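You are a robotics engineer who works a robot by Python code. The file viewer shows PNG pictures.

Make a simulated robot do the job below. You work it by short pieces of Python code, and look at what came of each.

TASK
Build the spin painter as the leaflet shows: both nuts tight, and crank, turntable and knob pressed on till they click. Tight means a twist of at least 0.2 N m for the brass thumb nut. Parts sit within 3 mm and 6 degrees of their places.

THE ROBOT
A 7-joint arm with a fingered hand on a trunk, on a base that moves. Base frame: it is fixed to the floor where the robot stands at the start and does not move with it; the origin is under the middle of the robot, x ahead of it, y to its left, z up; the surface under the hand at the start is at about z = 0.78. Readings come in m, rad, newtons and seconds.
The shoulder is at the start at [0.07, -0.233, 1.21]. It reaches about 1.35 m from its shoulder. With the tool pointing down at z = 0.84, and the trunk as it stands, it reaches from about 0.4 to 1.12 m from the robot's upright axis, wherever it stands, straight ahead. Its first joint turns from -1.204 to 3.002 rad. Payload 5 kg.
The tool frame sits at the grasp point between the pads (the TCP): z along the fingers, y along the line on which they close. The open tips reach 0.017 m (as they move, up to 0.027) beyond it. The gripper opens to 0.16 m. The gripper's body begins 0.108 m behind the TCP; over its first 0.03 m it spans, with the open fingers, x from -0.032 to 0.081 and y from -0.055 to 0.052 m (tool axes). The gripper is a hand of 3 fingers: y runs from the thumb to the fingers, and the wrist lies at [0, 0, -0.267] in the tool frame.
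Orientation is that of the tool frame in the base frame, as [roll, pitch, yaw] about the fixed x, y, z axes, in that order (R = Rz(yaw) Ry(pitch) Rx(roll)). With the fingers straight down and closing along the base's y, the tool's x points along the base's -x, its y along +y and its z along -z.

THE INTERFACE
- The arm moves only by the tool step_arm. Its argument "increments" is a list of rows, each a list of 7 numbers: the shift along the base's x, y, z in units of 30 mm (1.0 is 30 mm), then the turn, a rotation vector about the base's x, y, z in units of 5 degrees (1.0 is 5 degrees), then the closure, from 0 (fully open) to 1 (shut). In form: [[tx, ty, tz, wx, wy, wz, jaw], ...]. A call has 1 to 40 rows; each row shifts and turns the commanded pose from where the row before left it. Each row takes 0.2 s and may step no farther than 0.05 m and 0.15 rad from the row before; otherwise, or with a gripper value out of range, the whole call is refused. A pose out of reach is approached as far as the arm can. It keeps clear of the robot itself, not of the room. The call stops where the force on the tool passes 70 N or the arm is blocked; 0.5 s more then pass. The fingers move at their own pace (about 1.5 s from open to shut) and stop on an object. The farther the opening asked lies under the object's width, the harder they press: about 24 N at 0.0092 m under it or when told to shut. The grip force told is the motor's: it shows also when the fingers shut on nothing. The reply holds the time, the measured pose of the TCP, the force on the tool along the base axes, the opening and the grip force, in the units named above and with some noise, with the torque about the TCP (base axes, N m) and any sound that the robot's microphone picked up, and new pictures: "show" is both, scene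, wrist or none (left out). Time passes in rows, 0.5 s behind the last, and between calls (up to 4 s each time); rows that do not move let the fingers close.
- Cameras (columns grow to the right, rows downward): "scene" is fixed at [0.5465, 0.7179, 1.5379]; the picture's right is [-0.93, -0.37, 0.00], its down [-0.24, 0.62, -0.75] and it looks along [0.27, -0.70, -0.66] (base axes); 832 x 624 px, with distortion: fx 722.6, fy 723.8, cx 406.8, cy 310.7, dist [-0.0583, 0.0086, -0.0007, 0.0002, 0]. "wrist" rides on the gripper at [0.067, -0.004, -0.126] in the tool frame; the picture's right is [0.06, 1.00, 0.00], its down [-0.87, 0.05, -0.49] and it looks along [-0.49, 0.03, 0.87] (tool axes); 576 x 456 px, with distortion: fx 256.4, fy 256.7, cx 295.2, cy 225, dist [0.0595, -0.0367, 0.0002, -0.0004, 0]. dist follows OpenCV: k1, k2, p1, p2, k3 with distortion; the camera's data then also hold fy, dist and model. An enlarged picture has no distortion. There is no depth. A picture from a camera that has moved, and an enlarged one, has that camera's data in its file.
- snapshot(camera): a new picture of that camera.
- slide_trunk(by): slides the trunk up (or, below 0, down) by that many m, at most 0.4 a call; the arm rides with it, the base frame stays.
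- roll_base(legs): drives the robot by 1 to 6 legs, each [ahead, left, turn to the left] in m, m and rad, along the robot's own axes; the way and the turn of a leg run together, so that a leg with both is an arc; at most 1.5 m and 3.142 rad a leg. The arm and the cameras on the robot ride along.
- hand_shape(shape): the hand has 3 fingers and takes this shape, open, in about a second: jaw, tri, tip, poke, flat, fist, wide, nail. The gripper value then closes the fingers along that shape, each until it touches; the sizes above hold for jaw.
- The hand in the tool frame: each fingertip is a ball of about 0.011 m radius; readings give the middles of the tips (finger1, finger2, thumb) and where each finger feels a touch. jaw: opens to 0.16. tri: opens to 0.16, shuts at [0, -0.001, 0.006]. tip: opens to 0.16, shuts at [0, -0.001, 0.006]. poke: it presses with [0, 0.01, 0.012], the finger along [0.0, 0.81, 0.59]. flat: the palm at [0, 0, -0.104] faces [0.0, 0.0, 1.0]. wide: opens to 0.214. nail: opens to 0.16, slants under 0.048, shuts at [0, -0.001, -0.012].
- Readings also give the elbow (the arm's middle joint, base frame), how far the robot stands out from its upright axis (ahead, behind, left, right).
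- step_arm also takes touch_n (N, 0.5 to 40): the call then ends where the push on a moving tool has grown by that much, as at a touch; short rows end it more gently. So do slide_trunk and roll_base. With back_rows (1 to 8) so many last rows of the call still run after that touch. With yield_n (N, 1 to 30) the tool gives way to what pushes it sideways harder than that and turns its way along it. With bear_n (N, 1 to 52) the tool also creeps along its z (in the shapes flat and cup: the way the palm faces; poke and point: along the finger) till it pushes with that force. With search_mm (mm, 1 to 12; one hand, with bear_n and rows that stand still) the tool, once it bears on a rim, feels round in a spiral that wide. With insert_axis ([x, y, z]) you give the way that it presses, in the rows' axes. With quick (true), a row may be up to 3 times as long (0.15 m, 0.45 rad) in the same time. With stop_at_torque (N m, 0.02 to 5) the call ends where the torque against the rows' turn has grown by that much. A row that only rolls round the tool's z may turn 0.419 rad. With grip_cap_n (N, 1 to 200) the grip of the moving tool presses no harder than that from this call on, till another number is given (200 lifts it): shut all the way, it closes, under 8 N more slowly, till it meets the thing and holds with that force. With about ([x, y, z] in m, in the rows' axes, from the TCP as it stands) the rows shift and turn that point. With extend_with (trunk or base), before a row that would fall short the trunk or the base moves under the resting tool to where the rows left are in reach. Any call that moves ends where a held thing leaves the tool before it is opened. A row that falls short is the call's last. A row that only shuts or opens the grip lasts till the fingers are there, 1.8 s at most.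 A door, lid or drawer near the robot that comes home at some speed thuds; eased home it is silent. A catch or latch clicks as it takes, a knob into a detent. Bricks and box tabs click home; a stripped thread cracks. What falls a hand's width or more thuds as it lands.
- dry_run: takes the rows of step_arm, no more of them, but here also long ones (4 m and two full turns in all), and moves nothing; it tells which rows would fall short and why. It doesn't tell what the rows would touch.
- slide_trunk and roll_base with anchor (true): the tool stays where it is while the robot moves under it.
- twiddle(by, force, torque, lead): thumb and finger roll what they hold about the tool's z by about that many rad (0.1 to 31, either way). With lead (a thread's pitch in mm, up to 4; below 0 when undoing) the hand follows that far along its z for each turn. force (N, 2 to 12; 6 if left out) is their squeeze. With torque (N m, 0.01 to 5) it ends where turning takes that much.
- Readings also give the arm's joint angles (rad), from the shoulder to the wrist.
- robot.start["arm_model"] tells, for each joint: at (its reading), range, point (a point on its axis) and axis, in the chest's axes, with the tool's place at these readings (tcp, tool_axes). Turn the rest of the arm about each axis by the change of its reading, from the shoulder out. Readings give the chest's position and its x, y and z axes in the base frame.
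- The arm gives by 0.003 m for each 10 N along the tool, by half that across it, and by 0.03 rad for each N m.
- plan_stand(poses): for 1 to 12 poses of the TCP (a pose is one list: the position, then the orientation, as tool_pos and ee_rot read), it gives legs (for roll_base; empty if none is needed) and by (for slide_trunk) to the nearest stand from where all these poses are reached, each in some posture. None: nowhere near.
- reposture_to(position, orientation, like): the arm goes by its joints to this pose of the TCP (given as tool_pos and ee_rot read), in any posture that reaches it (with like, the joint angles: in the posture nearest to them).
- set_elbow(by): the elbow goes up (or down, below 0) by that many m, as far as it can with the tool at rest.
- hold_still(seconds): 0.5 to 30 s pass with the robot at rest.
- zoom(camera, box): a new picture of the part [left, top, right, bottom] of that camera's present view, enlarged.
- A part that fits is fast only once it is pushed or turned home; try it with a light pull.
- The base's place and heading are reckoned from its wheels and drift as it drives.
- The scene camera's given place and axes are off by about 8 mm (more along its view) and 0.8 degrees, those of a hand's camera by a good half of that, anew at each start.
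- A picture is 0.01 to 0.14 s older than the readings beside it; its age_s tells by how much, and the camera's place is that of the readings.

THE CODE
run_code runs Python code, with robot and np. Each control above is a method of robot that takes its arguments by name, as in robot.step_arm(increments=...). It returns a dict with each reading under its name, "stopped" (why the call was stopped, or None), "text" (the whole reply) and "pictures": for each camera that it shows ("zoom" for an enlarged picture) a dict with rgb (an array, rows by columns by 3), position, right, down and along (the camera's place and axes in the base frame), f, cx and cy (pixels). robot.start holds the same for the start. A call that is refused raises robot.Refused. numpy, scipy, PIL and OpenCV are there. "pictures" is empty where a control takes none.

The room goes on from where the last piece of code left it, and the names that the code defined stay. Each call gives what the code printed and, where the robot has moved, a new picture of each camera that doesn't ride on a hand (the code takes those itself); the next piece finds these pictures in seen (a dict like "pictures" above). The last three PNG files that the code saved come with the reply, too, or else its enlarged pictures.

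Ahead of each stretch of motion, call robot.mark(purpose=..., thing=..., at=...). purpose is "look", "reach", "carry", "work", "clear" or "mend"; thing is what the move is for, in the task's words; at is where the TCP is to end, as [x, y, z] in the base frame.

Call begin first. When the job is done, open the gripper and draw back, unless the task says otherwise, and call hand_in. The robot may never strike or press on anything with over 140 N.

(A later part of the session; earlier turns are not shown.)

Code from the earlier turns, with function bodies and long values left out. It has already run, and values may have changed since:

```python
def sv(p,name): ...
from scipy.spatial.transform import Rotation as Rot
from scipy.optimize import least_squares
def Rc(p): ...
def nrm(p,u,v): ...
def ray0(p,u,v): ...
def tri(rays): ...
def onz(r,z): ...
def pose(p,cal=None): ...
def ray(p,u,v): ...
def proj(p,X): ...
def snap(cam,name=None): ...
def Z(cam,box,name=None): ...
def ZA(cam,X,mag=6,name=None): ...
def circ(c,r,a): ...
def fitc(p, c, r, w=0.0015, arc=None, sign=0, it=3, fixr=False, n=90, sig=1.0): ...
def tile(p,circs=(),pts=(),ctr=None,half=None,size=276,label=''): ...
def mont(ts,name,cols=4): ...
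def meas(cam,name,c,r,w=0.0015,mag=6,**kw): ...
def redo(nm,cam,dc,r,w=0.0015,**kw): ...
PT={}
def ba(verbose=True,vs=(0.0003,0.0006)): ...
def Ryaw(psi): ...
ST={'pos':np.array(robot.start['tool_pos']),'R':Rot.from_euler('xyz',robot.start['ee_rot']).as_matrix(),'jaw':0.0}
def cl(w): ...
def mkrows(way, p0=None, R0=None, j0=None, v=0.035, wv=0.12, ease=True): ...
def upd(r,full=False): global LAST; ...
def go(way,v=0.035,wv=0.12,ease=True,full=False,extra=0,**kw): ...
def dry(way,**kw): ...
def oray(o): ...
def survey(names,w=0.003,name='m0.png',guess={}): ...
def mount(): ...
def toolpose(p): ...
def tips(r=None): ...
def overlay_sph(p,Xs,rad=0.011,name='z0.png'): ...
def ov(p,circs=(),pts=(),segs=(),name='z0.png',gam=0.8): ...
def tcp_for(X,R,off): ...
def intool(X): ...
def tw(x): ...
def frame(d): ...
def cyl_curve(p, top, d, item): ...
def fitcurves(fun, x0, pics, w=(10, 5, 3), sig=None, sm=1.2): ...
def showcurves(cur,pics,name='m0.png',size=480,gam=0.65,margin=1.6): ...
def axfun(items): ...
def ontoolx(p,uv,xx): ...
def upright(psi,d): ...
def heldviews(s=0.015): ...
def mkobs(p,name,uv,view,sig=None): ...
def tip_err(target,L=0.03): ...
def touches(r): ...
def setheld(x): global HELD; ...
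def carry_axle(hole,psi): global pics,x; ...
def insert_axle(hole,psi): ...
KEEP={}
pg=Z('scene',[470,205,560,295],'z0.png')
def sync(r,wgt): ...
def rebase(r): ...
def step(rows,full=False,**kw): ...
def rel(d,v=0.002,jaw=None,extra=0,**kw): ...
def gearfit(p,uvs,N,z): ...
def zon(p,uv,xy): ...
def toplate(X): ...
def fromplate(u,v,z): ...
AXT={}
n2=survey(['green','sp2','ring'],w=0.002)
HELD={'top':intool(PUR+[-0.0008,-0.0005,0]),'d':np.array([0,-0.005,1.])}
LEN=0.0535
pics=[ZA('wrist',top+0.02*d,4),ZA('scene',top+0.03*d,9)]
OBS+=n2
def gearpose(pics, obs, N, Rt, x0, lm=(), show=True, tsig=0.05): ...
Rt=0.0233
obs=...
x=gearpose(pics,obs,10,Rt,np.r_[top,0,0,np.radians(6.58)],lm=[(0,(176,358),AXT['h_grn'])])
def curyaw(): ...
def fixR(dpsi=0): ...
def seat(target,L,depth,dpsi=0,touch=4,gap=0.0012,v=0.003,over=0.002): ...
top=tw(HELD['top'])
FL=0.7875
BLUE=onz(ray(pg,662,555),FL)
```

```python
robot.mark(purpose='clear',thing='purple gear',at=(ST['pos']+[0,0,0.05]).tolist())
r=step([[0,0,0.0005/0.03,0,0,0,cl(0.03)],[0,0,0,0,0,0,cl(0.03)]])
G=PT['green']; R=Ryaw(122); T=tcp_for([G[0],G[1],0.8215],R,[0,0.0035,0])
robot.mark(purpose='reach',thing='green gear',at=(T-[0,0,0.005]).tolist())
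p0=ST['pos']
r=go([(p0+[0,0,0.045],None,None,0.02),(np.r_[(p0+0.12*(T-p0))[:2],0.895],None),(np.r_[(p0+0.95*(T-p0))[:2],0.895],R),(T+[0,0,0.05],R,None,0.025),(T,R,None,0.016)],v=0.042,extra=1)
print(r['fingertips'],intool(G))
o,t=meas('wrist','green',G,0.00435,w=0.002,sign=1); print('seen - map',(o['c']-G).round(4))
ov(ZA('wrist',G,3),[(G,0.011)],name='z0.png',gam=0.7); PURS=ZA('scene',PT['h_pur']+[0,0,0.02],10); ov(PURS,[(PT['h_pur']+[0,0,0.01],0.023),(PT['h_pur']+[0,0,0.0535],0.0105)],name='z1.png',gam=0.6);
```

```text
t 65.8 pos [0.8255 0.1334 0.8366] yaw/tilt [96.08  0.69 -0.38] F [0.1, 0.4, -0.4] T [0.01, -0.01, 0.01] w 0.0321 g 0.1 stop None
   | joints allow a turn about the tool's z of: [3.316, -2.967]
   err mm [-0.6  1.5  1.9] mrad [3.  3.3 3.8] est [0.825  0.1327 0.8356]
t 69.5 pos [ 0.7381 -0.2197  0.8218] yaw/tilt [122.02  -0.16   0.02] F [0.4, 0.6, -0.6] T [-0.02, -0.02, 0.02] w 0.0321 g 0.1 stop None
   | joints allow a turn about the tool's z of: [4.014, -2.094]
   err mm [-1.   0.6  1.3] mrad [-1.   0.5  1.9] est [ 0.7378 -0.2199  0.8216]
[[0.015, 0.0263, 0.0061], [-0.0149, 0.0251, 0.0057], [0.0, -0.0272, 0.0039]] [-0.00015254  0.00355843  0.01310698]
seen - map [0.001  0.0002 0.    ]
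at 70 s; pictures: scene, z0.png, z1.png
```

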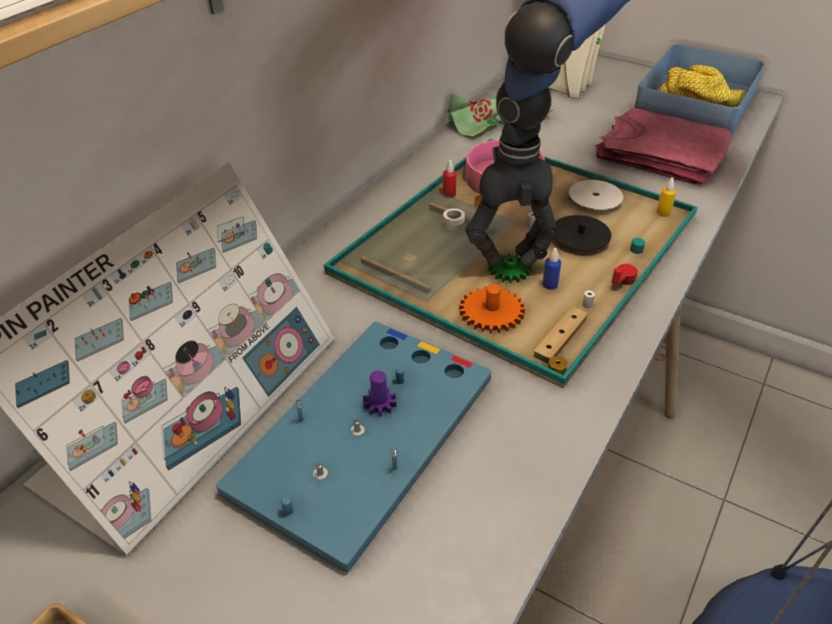

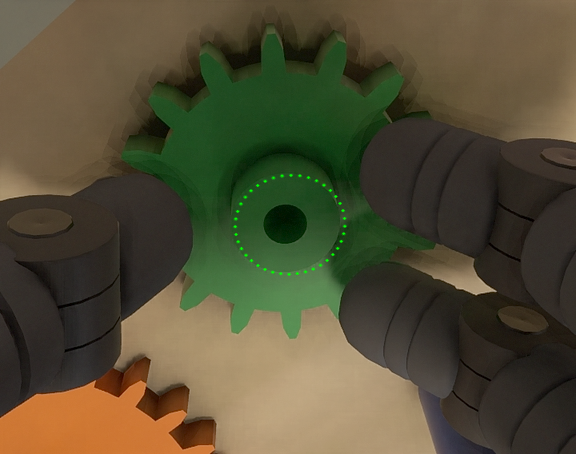

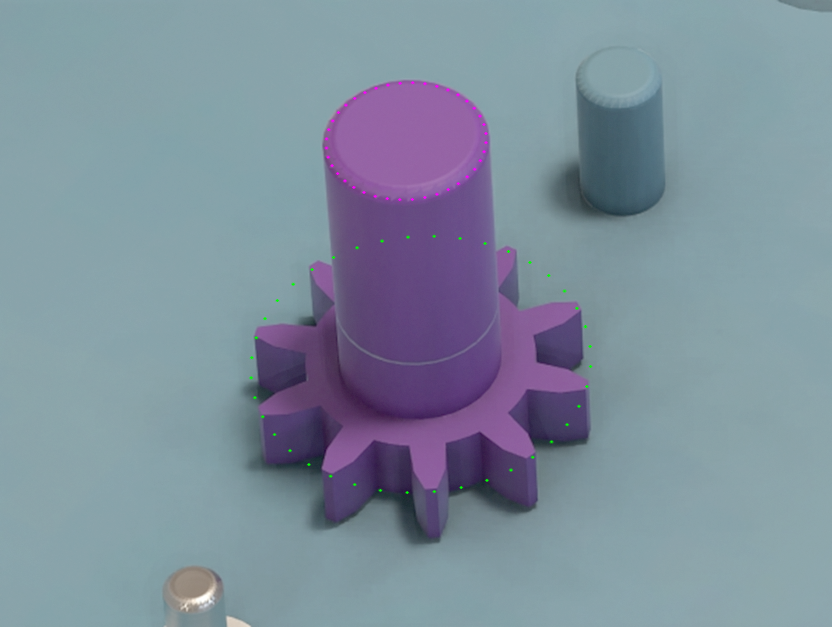

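```python
print(gearfit(PURS,[(314,263),(256,332),(261,411),(328,472),(431,488),(532,455),(587,380),(578,305),(512,248)],10,0.8103))
r=rel([0.0006,0.0002,-0.007],v=0.0015,touch_n=2)
r=step([[0,0,0,0,0,0,1.0]],grip_cap_n=6); print(r['fingertips'])
ov(ZA('wrist',G,3),[(G,0.011)],name='z0.png',gam=0.7); ov(ZA('scene',G,12),[(G,0.011)],name='z1.png',gam=0.6);
```

```text
(array([0.8213, 0.1328]), np.float64(0.0231), np.float64(8.31), np.float64(0.13))
t 71.2 pos [ 0.7369 -0.2211  0.8168] yaw/tilt [122.03  -0.16   0.01] F [-0.6, -0.3, 0.3] T [-0.01, 0.02, -0.04] w 0.0298 g 5.2 stop stopped in row 5: the force on the tool changed by as much as was asked; the commanded pose now lies on the row's line, as far along as the tool got
   | joints allow a turn about the tool's z of: [4.014, -2.094]
   | stopped in row 5: the force on the tool changed by as much as was asked; the commanded pose now lies on the row's line, as far along as the tool got
t 72.3 pos [ 0.7378 -0.2205  0.8172] yaw/tilt [122.02  -0.09   0.05] F [0.1, -0.3, 0.9] T [0.0, 0.0, -0.02] w 0.0113 g 0.0 stop None
   | mean force: [0.05, 0.13, 0.66]
   | touch: [[0.0074, 0.0111, 0.0083], [-0.0087, 0.0102, 0.0086], [-0.001, -0.0107, 0.0104]]
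   | joints allow a turn about the tool's z of: [4.014, -2.094]
   err mm [0.5 0.4 0.6] mrad [ 0.7  1.3 -0.2] est [ 0.7376 -0.221   0.8167]
[[0.0146, 0.0156, 0.0071], [-0.015, 0.018, 0.0067], [0.0003, -0.019, 0.005]]
at 72 s; pictures: scene, z0.png, z1.png
```

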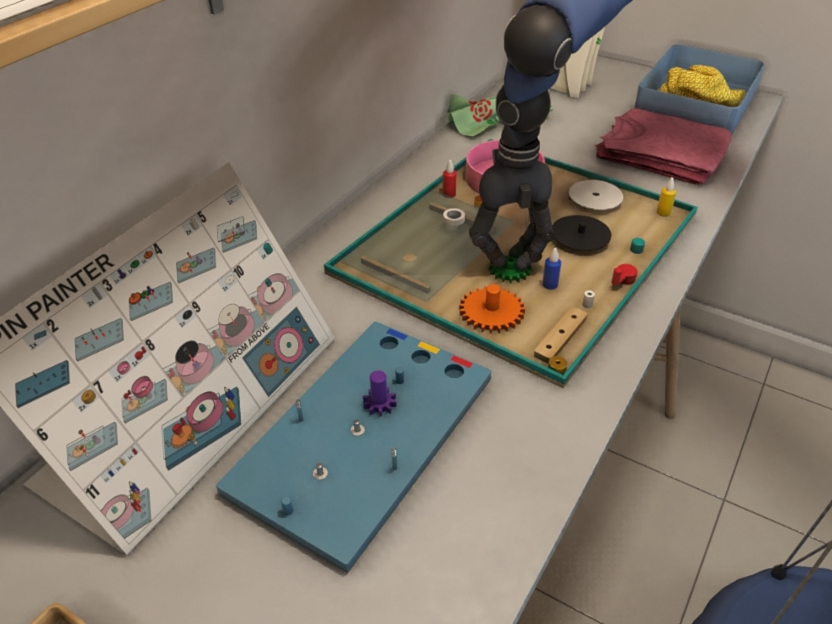

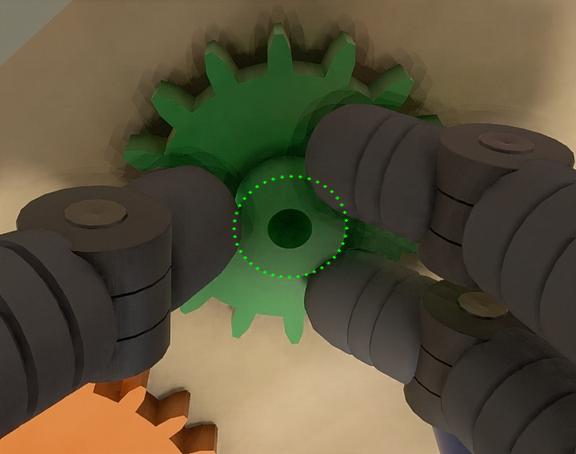

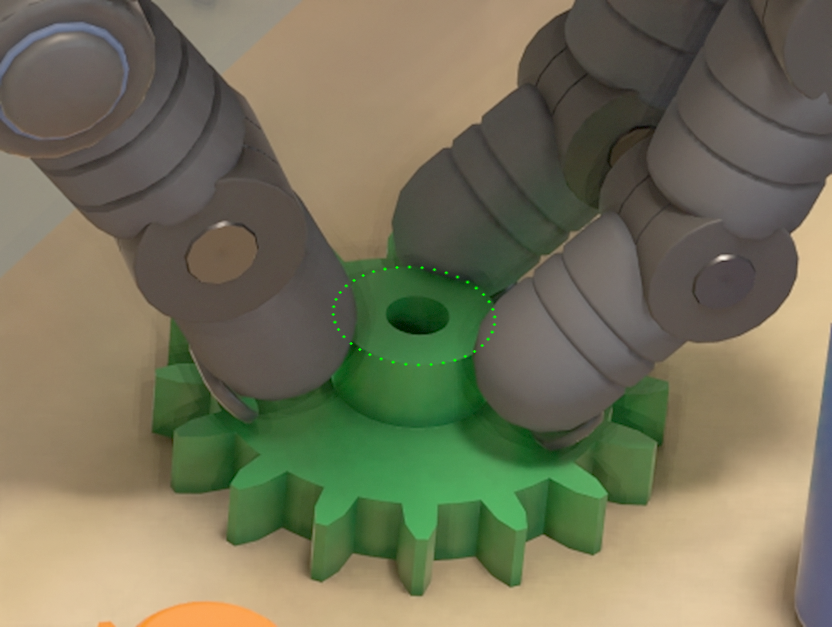

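```python
r=step([[0,0,0,0,0,0,1.0]]*2,grip_cap_n=8); print(r['fingertips'])
robot.mark(purpose='carry',thing='green gear',at=[0.835,0.185,0.83])
if r['grasp_force']>4:
    r=rel([0,0,0.012],v=0.004); print(r['fingertips'])
G2=G+[0,0,0.012]
ov(ZA('wrist',G2,3),[(G2,0.011)],name='z0.png',gam=0.7); ov(ZA('scene',G2,12),[(G2,0.011),(G2-[0,0,0.0108],0.0348)],name='z1.png',gam=0.6);
```

```text
t 73.2 pos [ 0.738  -0.2204  0.8169] yaw/tilt [122.01  -0.1    0.05] F [0.4, -0.3, 0.8] T [0.02, -0.01, 0.02] w 0.0103 g 5.9 stop None
   | mean force: [0.06, -0.33, 1.14]
   | touch: [[0.0069, 0.0054, 0.008], [-0.0108, 0.0101, 0.0077], [-0.0026, -0.0083, 0.0082]]
   | joints allow a turn about the tool's z of: [4.014, -2.094]
   err mm [0.7 0.5 0.3] mrad [ 0.7  1.2 -0.3] est [ 0.7378 -0.2209  0.8168]
[[0.0148, 0.0096, 0.0058], [-0.0144, 0.0169, 0.0057], [-0.0004, -0.0172, 0.005]]
t 74.2 pos [ 0.7385 -0.2204  0.8279] yaw/tilt [121.96  -0.11  -0.03] F [-0.8, -0.7, -0.2] T [-0.04, 0.02, -0.01] w 0.0097 g 5.5 stop None
   | touch: [[0.0073, 0.0056, 0.0074], [-0.0105, 0.01, 0.0079], [-0.0019, -0.0082, 0.0082]]
   | joints allow a turn about the tool's z of: [4.014, -2.094]
   err mm [ 1.1  0.9 -0.5] mrad [-0.7  0.9 -1.2] est [ 0.738  -0.2207  0.8286]
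[[0.0156, 0.0088, 0.0058], [-0.0144, 0.0169, 0.0057], [-0.0004, -0.0172, 0.005]]
at 74 s; pictures: scene, z0.png, z1.png
```

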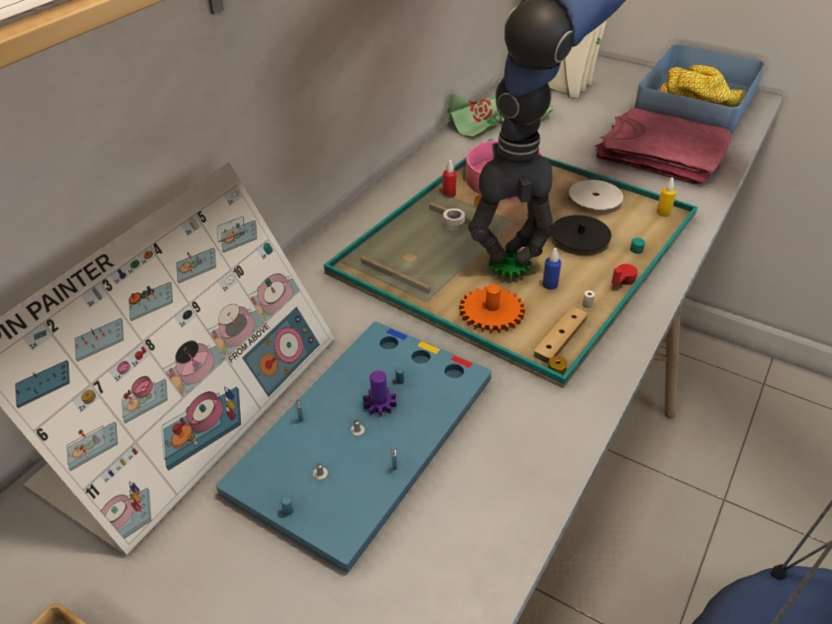

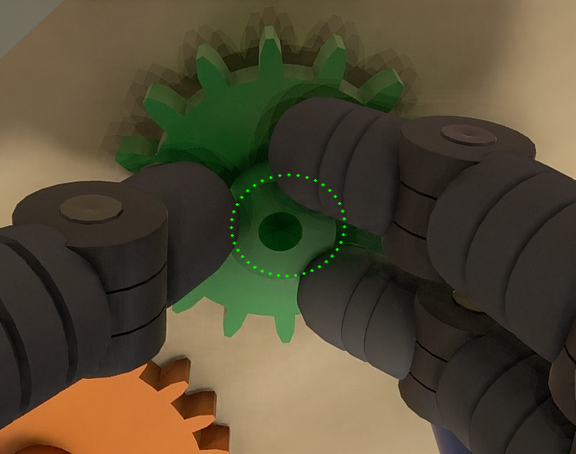

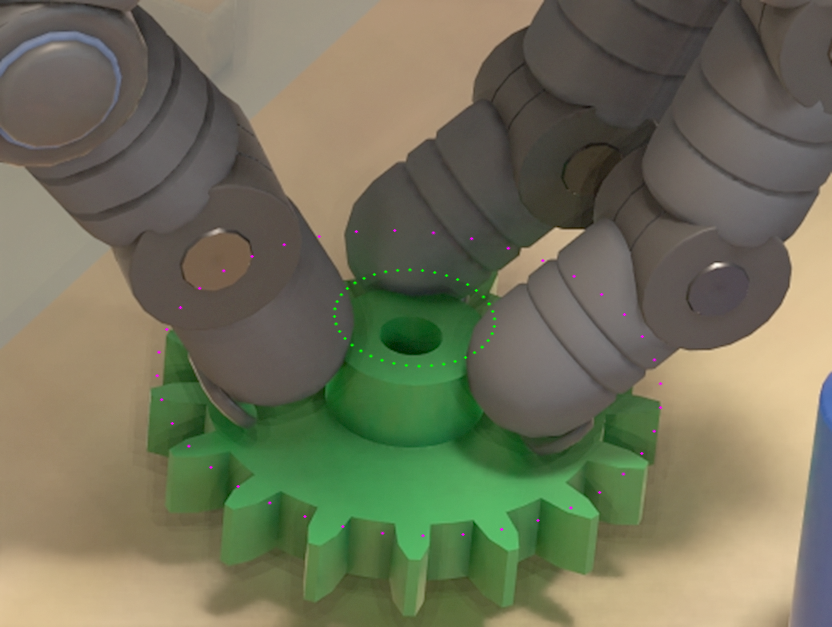

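```python
HELD={'top':intool(G+[0.0012,0.0005,0.0098]),'d':np.array([0,0,1.])}; LEN=0.021; print(HELD)
R=Ryaw(122+2.8-22.5); T=tcp_for(AXT['h_grn']+[0,0,0.004],R,HELD['top']+LEN*HELD['d']); p0=ST['pos']; print(T)
r=go([(np.r_[p0[:2],0.875],None,None,0.02),(np.r_[(p0+0.15*(T-p0))[:2],0.9],None,None,0.03),(np.r_[T[:2],0.9],R),(T+[0,0,0.012],R,None,0.018),(T,R,None,0.01)],v=0.036,extra=1)
top=tw(HELD['top']); d=ST['R']@HELD['d']; print(r['fingertips'])
pics=[ZA('wrist',top+0.01*d,3),ZA('scene',top+0.012*d,9)]
for p,n in zip(pics,('z0.png','z1.png')): ov(p,[(top,0.0044),(top+0.011*d,0.035)],name=n,gam=0.6)
```

```text
{'top': array([-0.0007499 ,  0.00197614,  0.01024977]), 'd': array([0., 0., 1.])}
[0.83398338 0.18377552 0.85231522]
t 78.2 pos [0.8308 0.1839 0.8511] yaw/tilt [102.24   0.21   0.01] F [0.0, -0.6, 0.6] T [0.01, 0.05, -0.02] w 0.01 g 5.6 stop None
   | touch: [[0.0076, 0.0065, 0.0086], [-0.0114, 0.0097, 0.0073], [-0.0015, -0.0081, 0.0092]]
   | joints allow a turn about the tool's z of: [3.491, -2.967]
   err mm [-2.4  0.7 -1.2] mrad [ 0.5  4.4 -1.4] est [0.8321 0.1839 0.8515]
[[0.015, 0.0101, 0.006], [-0.0144, 0.0169, 0.0057], [0.0, -0.0169, 0.004]]
at 78 s; pictures: scene, z0.png, z1.png
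```

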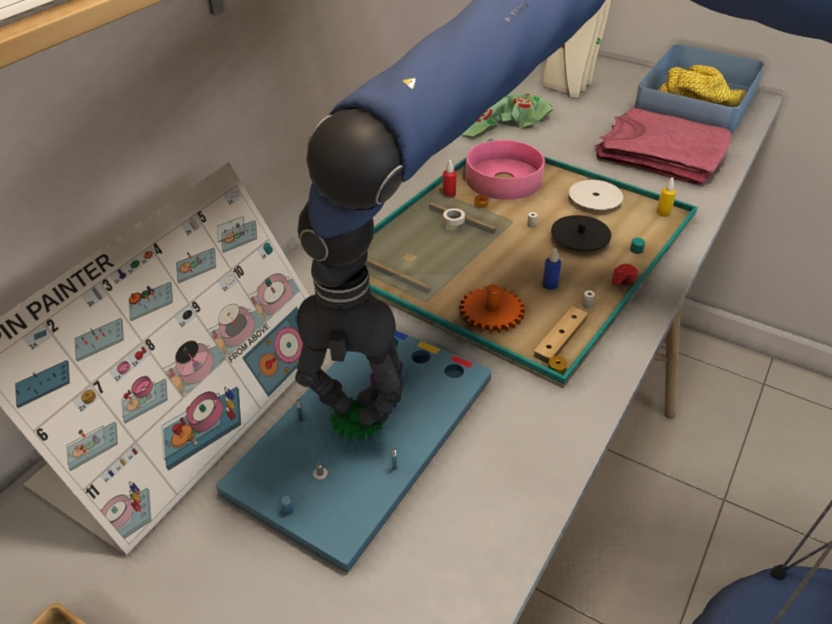

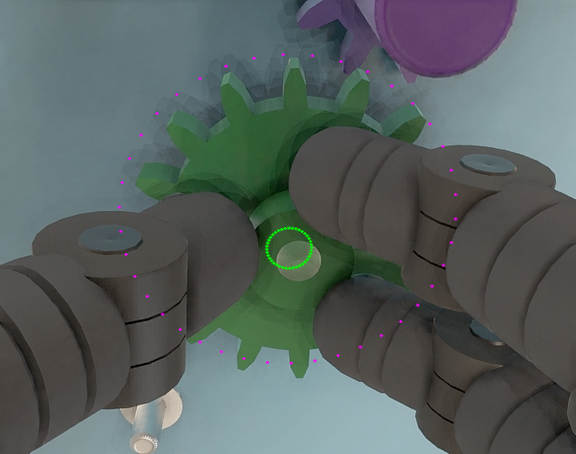

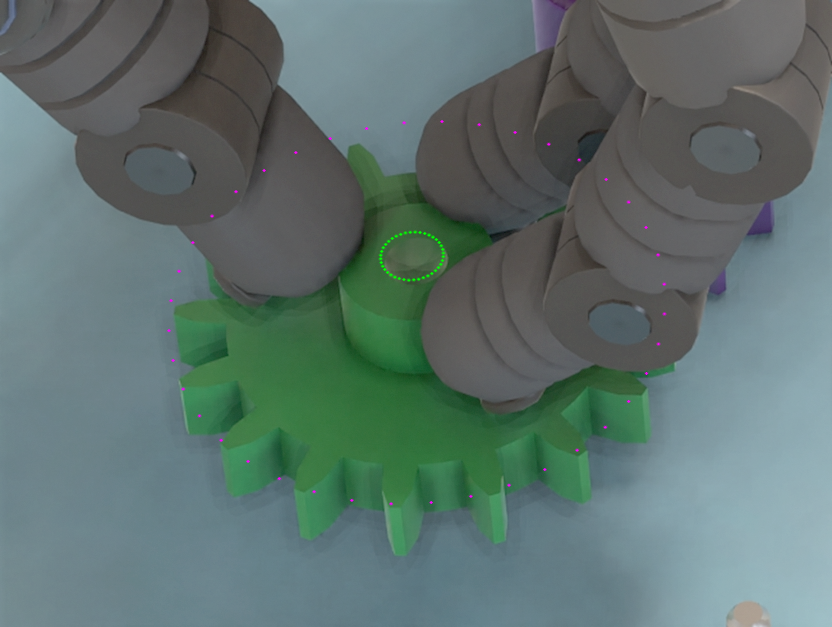

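```python
Rt=0.0351
obs=[(1,(413,255),0,0),(0,(298,261),0,0)]+[(1,uv,0.011,Rt) for uv in[(356,146),(175,312),(181,383),(222,444),(301,487),(397,503),(498,490),(583,448),(644,383)]]+[(1,uv,0.021,Rt) for uv in[(180,362),(188,432),(232,494),(305,538),(401,554),(499,542),(586,499),(648,438)]]+[(0,uv,0.011,Rt) for uv in[(137,184),(170,125),(227,85),(294,70),(362,82),(420,118),(242,369),(301,377)]]
x=gearpose(pics,obs,16,Rt,np.r_[top,0,0,np.radians(-1)],lm=[(0,(144,444),AXT['h_org'])])
setheld(x); print(tip_err(AXT['h_grn'],LEN))
```

```text
top [0.8286 0.1859 0.8427] tilt [-0.0356  0.0375] phase 18.12 woff [ 1.2 -0.4  1.4] dR -0.05 sd [0.2 0.3 0.4 5.1 6.9 2.9] rms 1.02
held [-0.0027  0.003   0.0089] [-0.044  0.024  0.999]
[-0.0040647   0.00260615  0.00463615]
at 78 s; pictures: none, as the robot has not moved
```

```python
R=fixR(3.1); T=tcp_for(AXT['h_grn']+[0,0,0.0015],R,HELD['top']+LEN*HELD['d'])
r=go([(T,R)],v=0.003,wv=0.03,extra=1)
top=tw(HELD['top']); d=ST['R']@HELD['d']; print(r['fingertips'],top)
pics=[ZA('wrist',top+0.01*d+[0,-0.01,0],3),ZA('scene',top+0.012*d,9)]
def gearov(p,top,d,N,Rt,ph,s0,name,extra=[]):
    pts=[top]
    for k in range(N):
        a=np.radians(ph)+k*2*np.pi/N; e=np.array([np.cos(a),np.sin(a),0]); e-=d*(e@d); pts.append(top+s0*d+Rt*e)
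    ov(p,pts=pts+extra,name=name,gam=0.6)
for p,n in zip(pics,('z0.png','z1.png')): gearov(p,top,d,16,Rt,-1.25,0.011,n)
```

```text
t 79.3 pos [0.835  0.1831 0.8489] yaw/tilt [105.25  -2.31  -2.1 ] F [-0.2, -0.5, -0.1] T [-0.02, 0.0, 0.01] w 0.01 g 5.9 stop None
   | touch: [[0.0077, 0.0058, 0.0087], [-0.0106, 0.0104, 0.008], [-0.0025, -0.0081, 0.009]]
   | joints allow a turn about the tool's z of: [3.491, -2.793]
   err mm [-0.9  1.1 -0.7] mrad [-0.8 -2.1 -2.2] est [0.8353 0.1828 0.8486]
[[0.015, 0.0101, 0.006], [-0.0144, 0.0169, 0.0057], [0.0, -0.0169, 0.004]] [0.83203819 0.18422737 0.83960769]
at 79 s; pictures: scene, z0.png, z1.png
```

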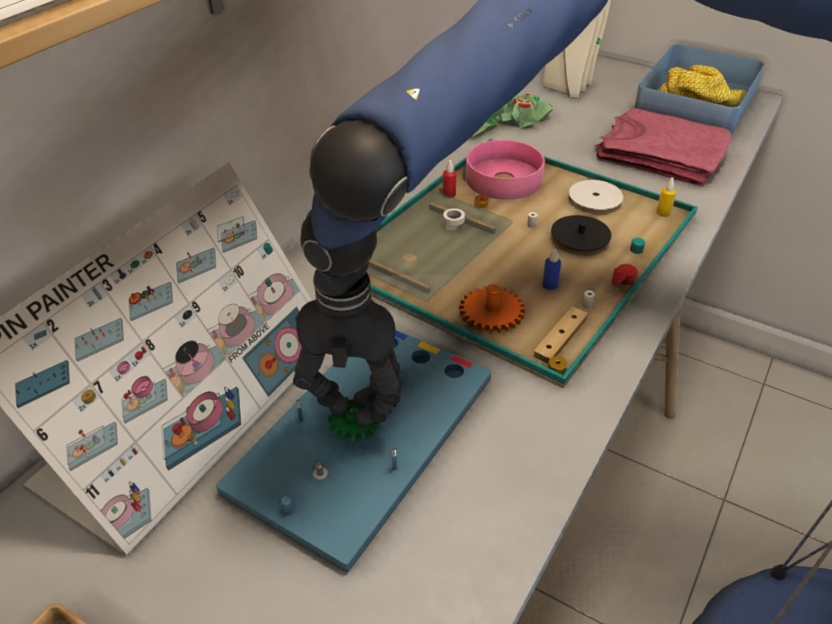

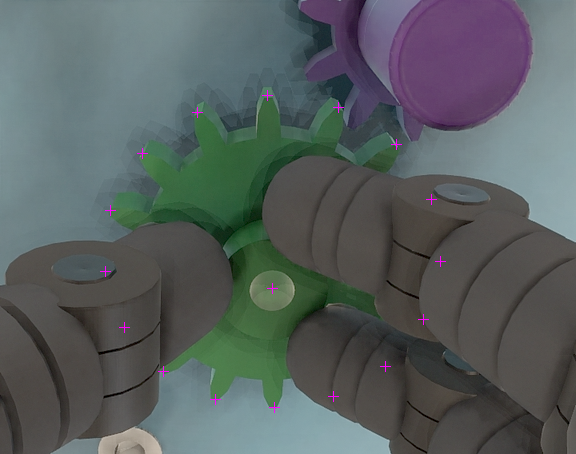

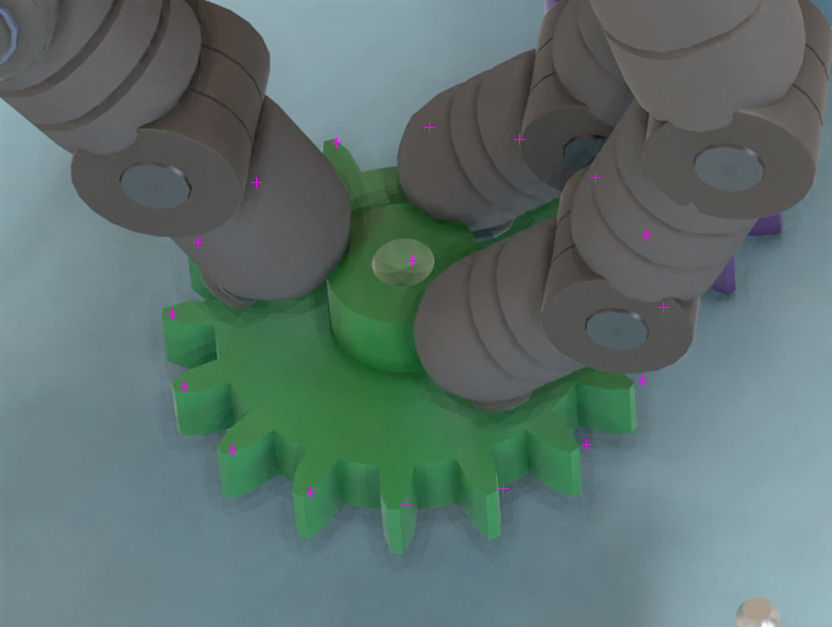

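```python
p0=ST['pos']+[-0.0011,-0.0004,0]
r=go([(p0-[0,0,0.0005],None,None,0.0015),(p0-[0,0,0.005],None,None,0.0015),(p0-[0,0,0.0205],None,None,0.0025)],ease=False,touch_n=3)
print(tip_err(AXT['h_grn'],LEN),r['fingertips'])
top=PT['h_grn']+[0,0,0.021]; d=np.array([0,0,-1.])
pics=[ZA('wrist',top+0.01*d+[0,-0.01,0],3),ZA('scene',top+0.012*d,9)]
for p,n in zip(pics,('z0.png','z1.png')): gearov(p,top,d,16,Rt,-1.25,0.011,n)
```

```text
t 80.7 pos [0.8355 0.1817 0.8462] yaw/tilt [105.06  -2.3   -2.04] F [-0.2, 0.1, 1.2] T [-0.01, 0.02, 0.0] w 0.0102 g 6.2 stop stopped in row 4: the force on the tool changed by as much as was asked; the commanded pose now lies on the row's line, as far along as the tool got
   | touch: [[0.0063, 0.0066, 0.0088], [-0.0107, 0.0102, 0.0066], [-0.0015, -0.0074, 0.0091]]
   | joints allow a turn about the tool's z of: [3.491, -2.793]
   | stopped in row 4: the force on the tool changed by as much as was asked; the commanded pose now lies on the row's line, as far along as the tool got
[ 0.00053841 -0.001118   -0.00077481] [[0.015, 0.0101, 0.006], [-0.0147, 0.0164, 0.0051], [0.0, -0.0169, 0.004]]
at 81 s; pictures: scene, z0.png, z1.png
```

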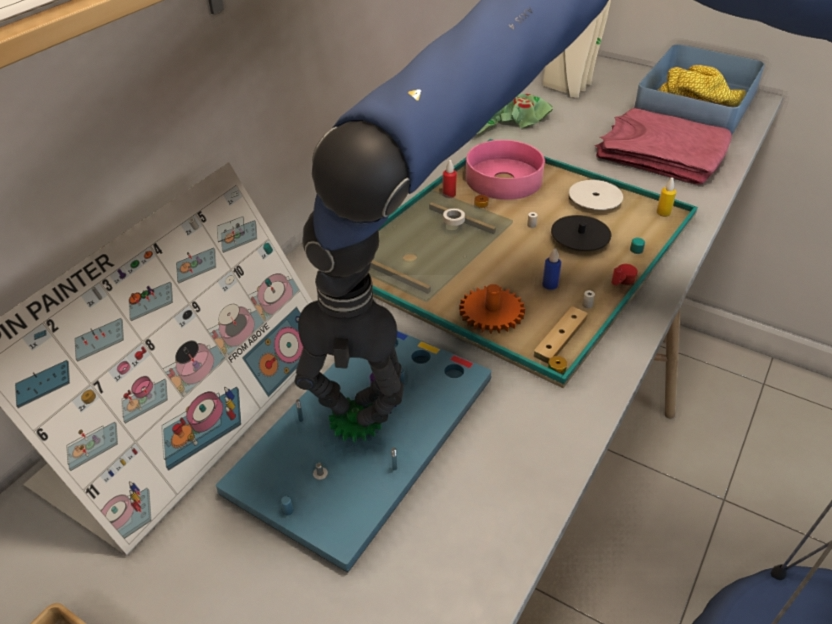

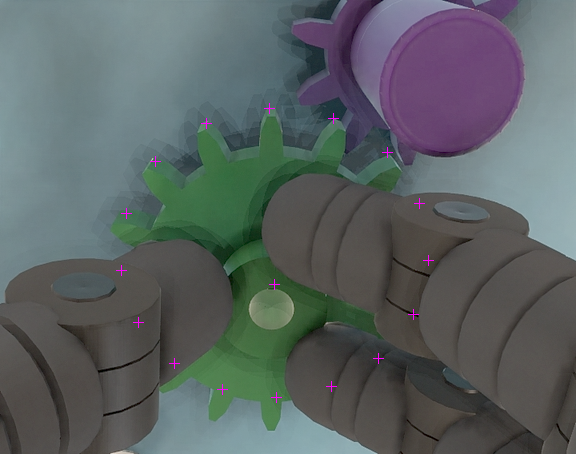

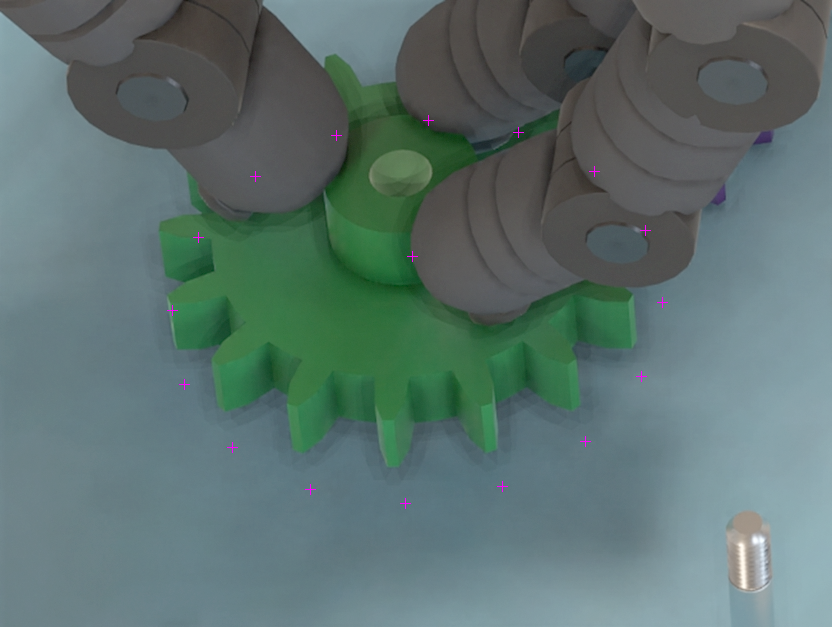

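```python
snap('wrist','w0.png')
pa=ZA('wrist',AXT['h_org'],8); pb=ZA('wrist',PT['studF'],8); pcn=ZA('wrist',PT['studN'],8)
mont([tile(pa,[(AXT['h_org'],0.003),(PT['h_org'],0.009)],[],size=454),tile(pb,[(PT['studF'],0.002)],[],size=454),tile(pcn,[(PT['studN'],0.002)],[],size=454)],'m0.png',3)
obs=[(1,(400,173),0,0),(0,(271,309),0,0)]+[(1,uv,0.011,Rt) for uv in[(331,57),(160,226),(169,295),(214,356),(291,401),(388,418),(488,404),(573,360),(631,295)]]+[(1,uv,0.021,Rt) for uv in[(165,277),(177,346),(225,407),(298,451),(393,465),(492,451),(576,408),(634,345)]]+[(0,uv,0.011,Rt) for uv in[(113,231),(147,169),(204,132),(270,118),(338,130),(397,166),(214,420),(272,429)]]
x=gearpose(pics,obs,16,Rt,np.r_[tw(HELD['top']),0,0,np.radians(-1)],lm=[(0,(452,83),np.array([0.8212,0.1332,0.8536]))])
setheld(x); print(tip_err(AXT['h_grn'],LEN),tip_err(PT['h_grn'],LEN))
```

```text
top [0.8318 0.1842 0.8387] tilt [-0.0101  0.0248] phase 20.06 woff [-0.5  0.8  2.2] dR -0.09 sd [0.1 0.2 0.3 5.2 6.5 2.7] rms 1.04
held [-0.0039  0.0031  0.0074] [-0.071  0.033  0.997]
[-0.00026029  0.00059247  0.00067091] [0.00026971 0.00031213 0.01760396]
at 81 s; pictures: w0.png, m0.png
```

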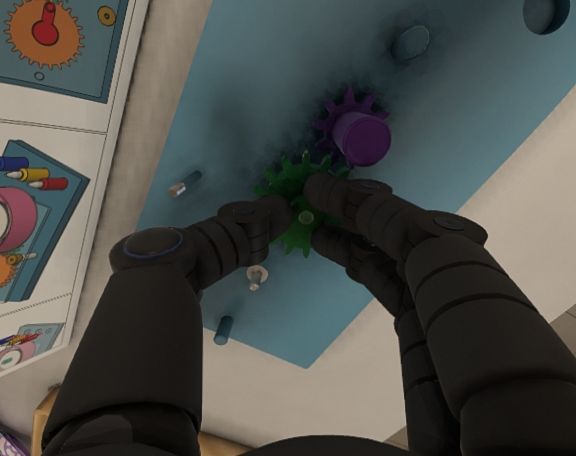

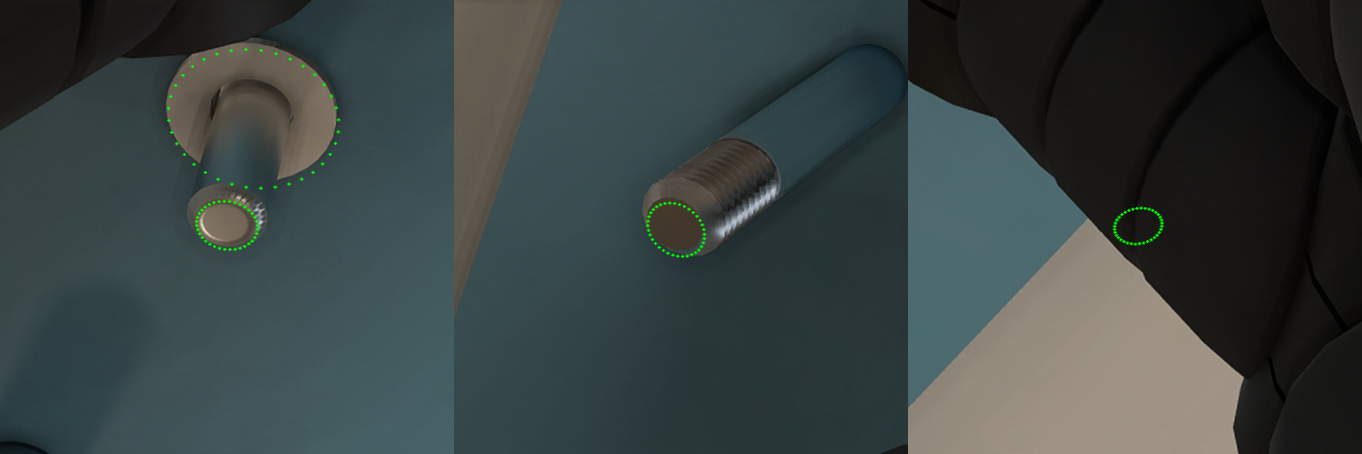

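```python
r=step([[0,0,0,0,0,0,1.0]]*3,bear_n=4,search_mm=3,insert_axis=[0,0,-1])
print(tip_err(AXT['h_grn'],LEN),r['fingertips'])
top=PT['h_grn']+[0,0,0.021]; d=np.array([0,0,-1.])
pics=[ZA('wrist',top+0.01*d+[0,-0.01,0],3),ZA('scene',top+0.012*d,9)]
for p,n in zip(pics,('z0.png','z1.png')): gearov(p,top,d,16,Rt,-1.25,0.011,n)
```

```text
t 82.6 pos [0.8362 0.184  0.8483] yaw/tilt [105.12  -2.27  -2.05] F [0.2, 0.2, -0.2] T [0.01, 0.0, -0.01] w 0.0 g 0.0 stop stopped in row 3: the held thing left the tool; the commanded pose is now the measured one
   | mean force: [0.21, -0.04, 1.4]
   | joints allow a turn about the tool's z of: [3.491, -2.793]
   | the tool went since the first touch: [-0.0004, 0.001, 0.0007]
   | stopped in row 3: the held thing left the tool; the commanded pose is now the measured one
[0.0001563  0.00319793 0.0024046 ] [[0.0144, 0.0075, 0.0056], [-0.0158, 0.0126, 0.0056], [0.0001, -0.0122, 0.0052]]
at 83 s; pictures: scene, z0.png, z1.png
```

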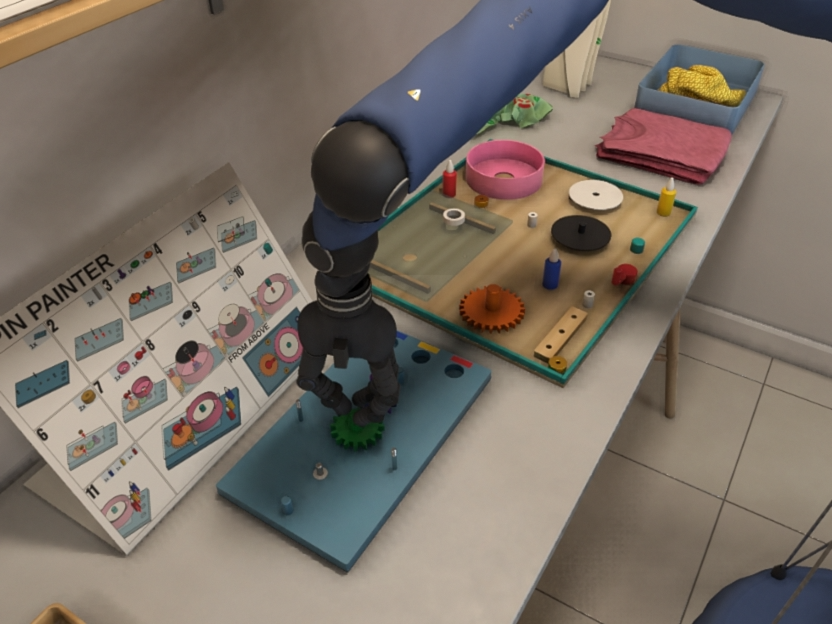

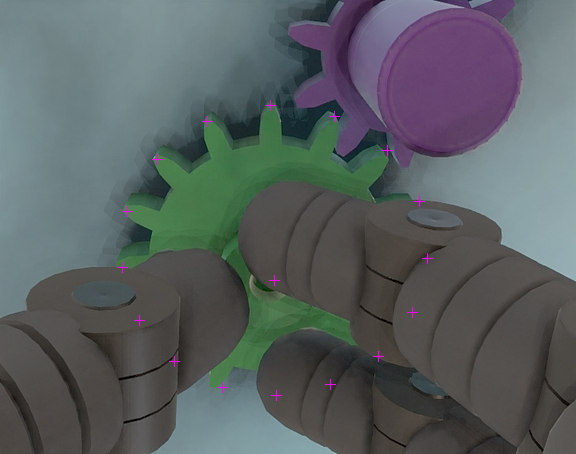

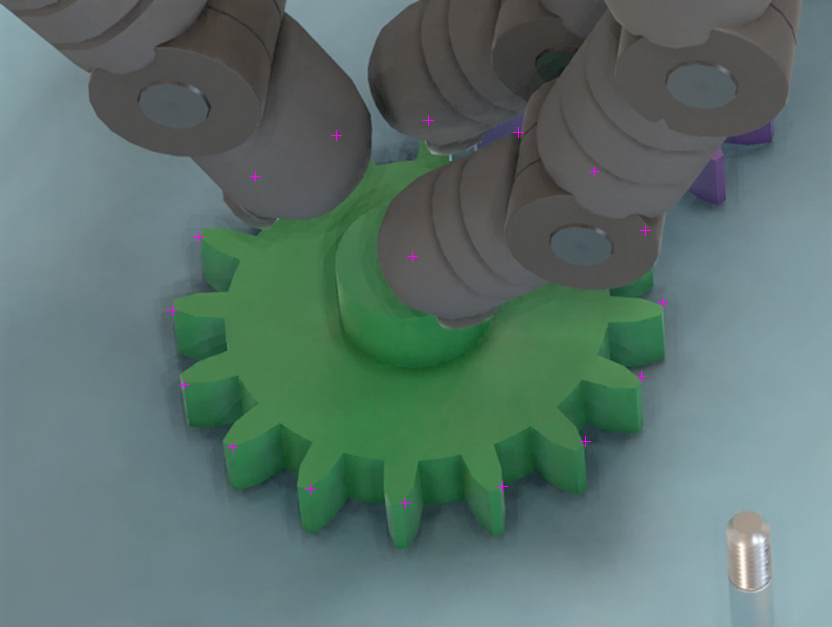

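```python
ORG=np.array([0.734,-0.112,0.8345]); R=Ryaw(102); T=tcp_for([ORG[0],ORG[1],0.8215],R,[0,0.0035,0])
robot.mark(purpose='reach',thing='orange gear',at=T.tolist())
p0=ST['pos']; ST['jaw']=cl(0.0)
r=go([(p0+[0,0,0.035],None,cl(0.012),0.02),(np.r_[(p0+0.15*(T-p0))[:2],0.892],None,cl(0.025)),(np.r_[(p0+0.95*(T-p0))[:2],0.88],R,cl(0.036)),(T+[0,0,0.035],R,None,0.02),(T,R,None,0.014)],v=0.04,extra=1)
print(r['fingertips'],intool(ORG))
ov(ZA('wrist',ORG-[0,0,0.02],2.5),[(ORG,0.0105),([ORG[0],ORG[1],0.7977],0.0511)],name='z0.png',gam=0.7)
GS=ZA('scene',PT['h_grn']+[0,-0.015,0.015],8); gearov(GS,PT['h_grn']+[0,0,0.021],np.array([0,0,-1.]),16,Rt,-1.25,0.011,'z1.png')
```

```text
t 86.0 pos [ 0.7372 -0.1138  0.8204] yaw/tilt [102.2   -0.11   0.17] F [-0.6, 0.3, -0.2] T [0.01, -0.02, 0.01] w 0.0344 g 0.0 stop None
   | joints allow a turn about the tool's z of: [3.491, -2.618]
   err mm [ 0.2 -2.9 -1.2] mrad [ 2.9 -1.8  3.5] est [ 0.7375 -0.1131  0.8207]
[[0.0147, 0.0287, 0.0061], [-0.0149, 0.0281, 0.0067], [0.0004, -0.0301, 0.0056]] [-0.00187166  0.00320501 -0.01379365]
at 86 s; pictures: scene, z0.png, z1.png
```

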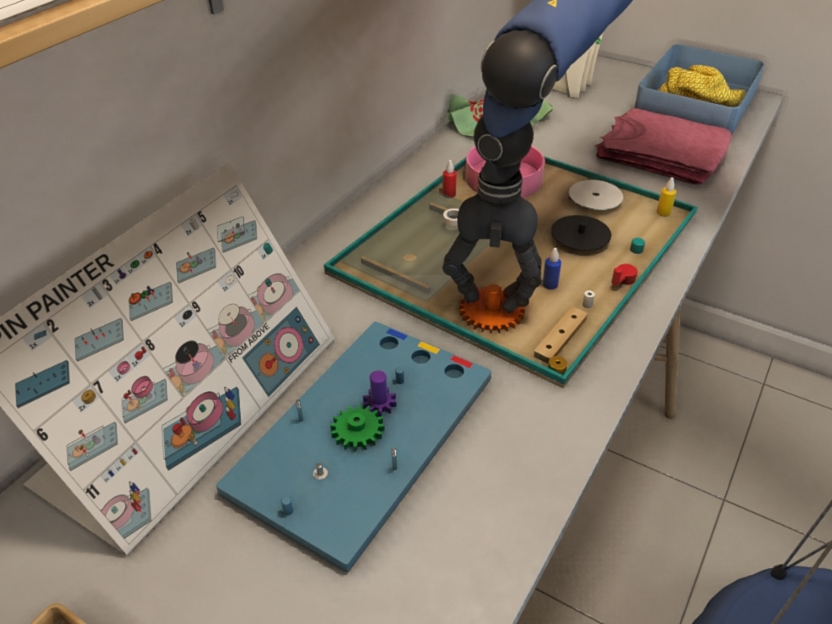

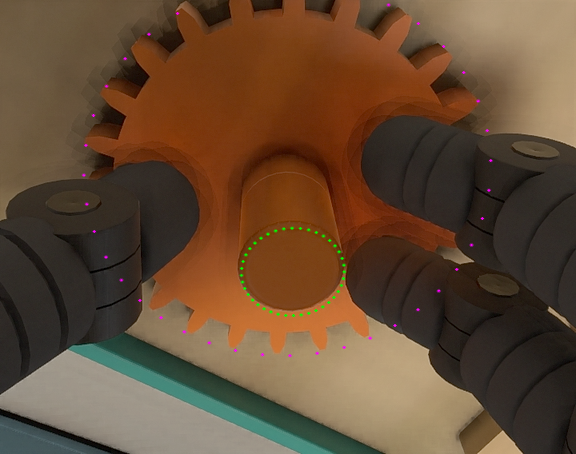

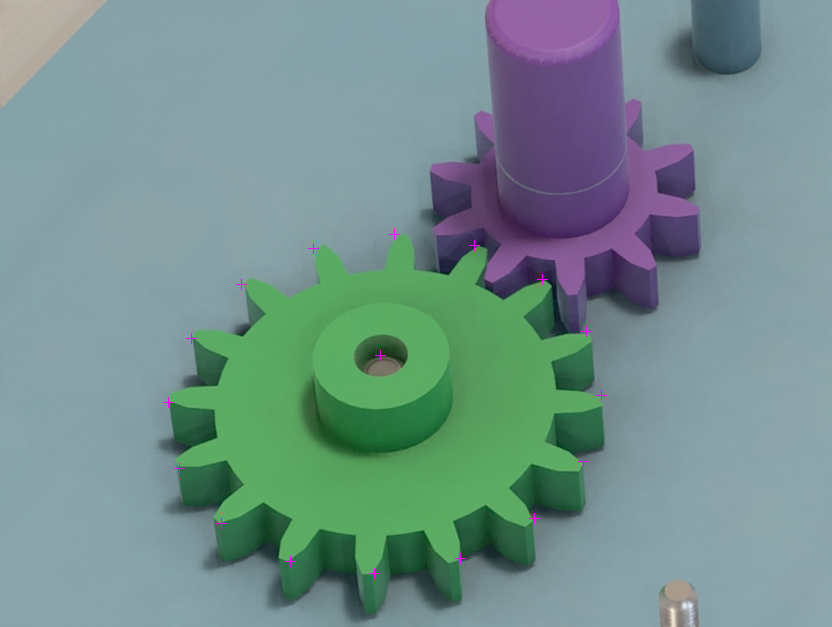

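```python
print(gearfit(GS,[(403,235),(321,247),(247,282),(193,336),(170,399),(178,465),(216,520),(285,558),(369,570),(455,559),(531,520),(582,463),(602,398),(591,336),(546,282),(481,247)],16,0.8102))
r=step([[0,0.0008/0.03,0,0,0,0,cl(0.03)],[0,0,0,0,0,0,1.0]],grip_cap_n=14); print(r['fingertips'])
if all(t is not None for t in touches(r)):
    HELD={'top':np.array([-0.0004,0.004,intool(ORG)[2]]),'d':np.array([0,-0.005,1.])}; LEN=0.047
    robot.mark(purpose='carry',thing='orange gear',at=[0.851,0.263,0.834])
    R=upright(102+6.0,HELD['d']); T=tcp_for(AXT['h_org']+[0,0.0003,0.004],R,HELD['top']+LEN*HELD['d']); p0=ST['pos']; print(T)
    r=go([(p0+[0,0,0.02],None,None,0.012),(np.r_[(p0+0.15*(T-p0))[:2],0.9],None,None,0.03),(np.r_[(p0+0.97*(T-p0))[:2],0.9],R),(T+[0,0,0.012],R,None,0.018),(T,R,None,0.01)],v=0.04,extra=1)
    top=tw(HELD['top']); d=ST['R']@HELD['d']
    pics=[ZA('wrist',top+0.03*d,2.2),ZA('scene',top+0.035*d,7)]
    for p,n in zip(pics,('z0.png','z1.png')): gearov(p,top,d,24,0.0511,5.4,0.037,n)
    snap('wrist','w0.png')
```

```text
(array([0.8312, 0.1844]), np.float64(0.035), np.float64(-2.72), np.float64(0.17))
t 87.8 pos [ 0.738  -0.1136  0.8212] yaw/tilt [102.27  -0.09   0.15] F [0.0, -0.5, 0.0] T [0.02, 0.03, 0.0] w 0.0114 g 10.0 stop None
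   | touch: [[0.0075, 0.0089, 0.0057], [-0.0088, 0.0088, 0.0061], [0.0001, -0.008, 0.0053]]
   | joints allow a turn about the tool's z of: [3.491, -2.618]
   err mm [ 0.4 -2.9 -0.6] mrad [ 2.7 -1.6  4.7] est [ 0.7376 -0.1127  0.8208]
[[0.0152, 0.014, 0.0064], [-0.0148, 0.0162, 0.0064], [0.0, -0.0175, 0.0048]]
[0.85099628 0.26384691 0.85432016]
t 92.0 pos [0.85   0.2656 0.8542] yaw/tilt [107.73   0.32  -0.28] F [0.1, -0.6, -0.4] T [-0.01, -0.03, 0.0] w 0.0111 g 14.2 stop None
   | touch: [[0.0089, 0.0083, 0.0052], [-0.0088, 0.0103, 0.0058], [0.0015, -0.0084, 0.0031]]
   | joints allow a turn about the tool's z of: [3.665, -2.793]
   err mm [-0.7 -0.5 -0.7] mrad [-1.2 -0.3 -1.7] est [0.8504 0.265  0.8544]
at 92 s; pictures: scene, z0.png, z1.png, w0.png
```

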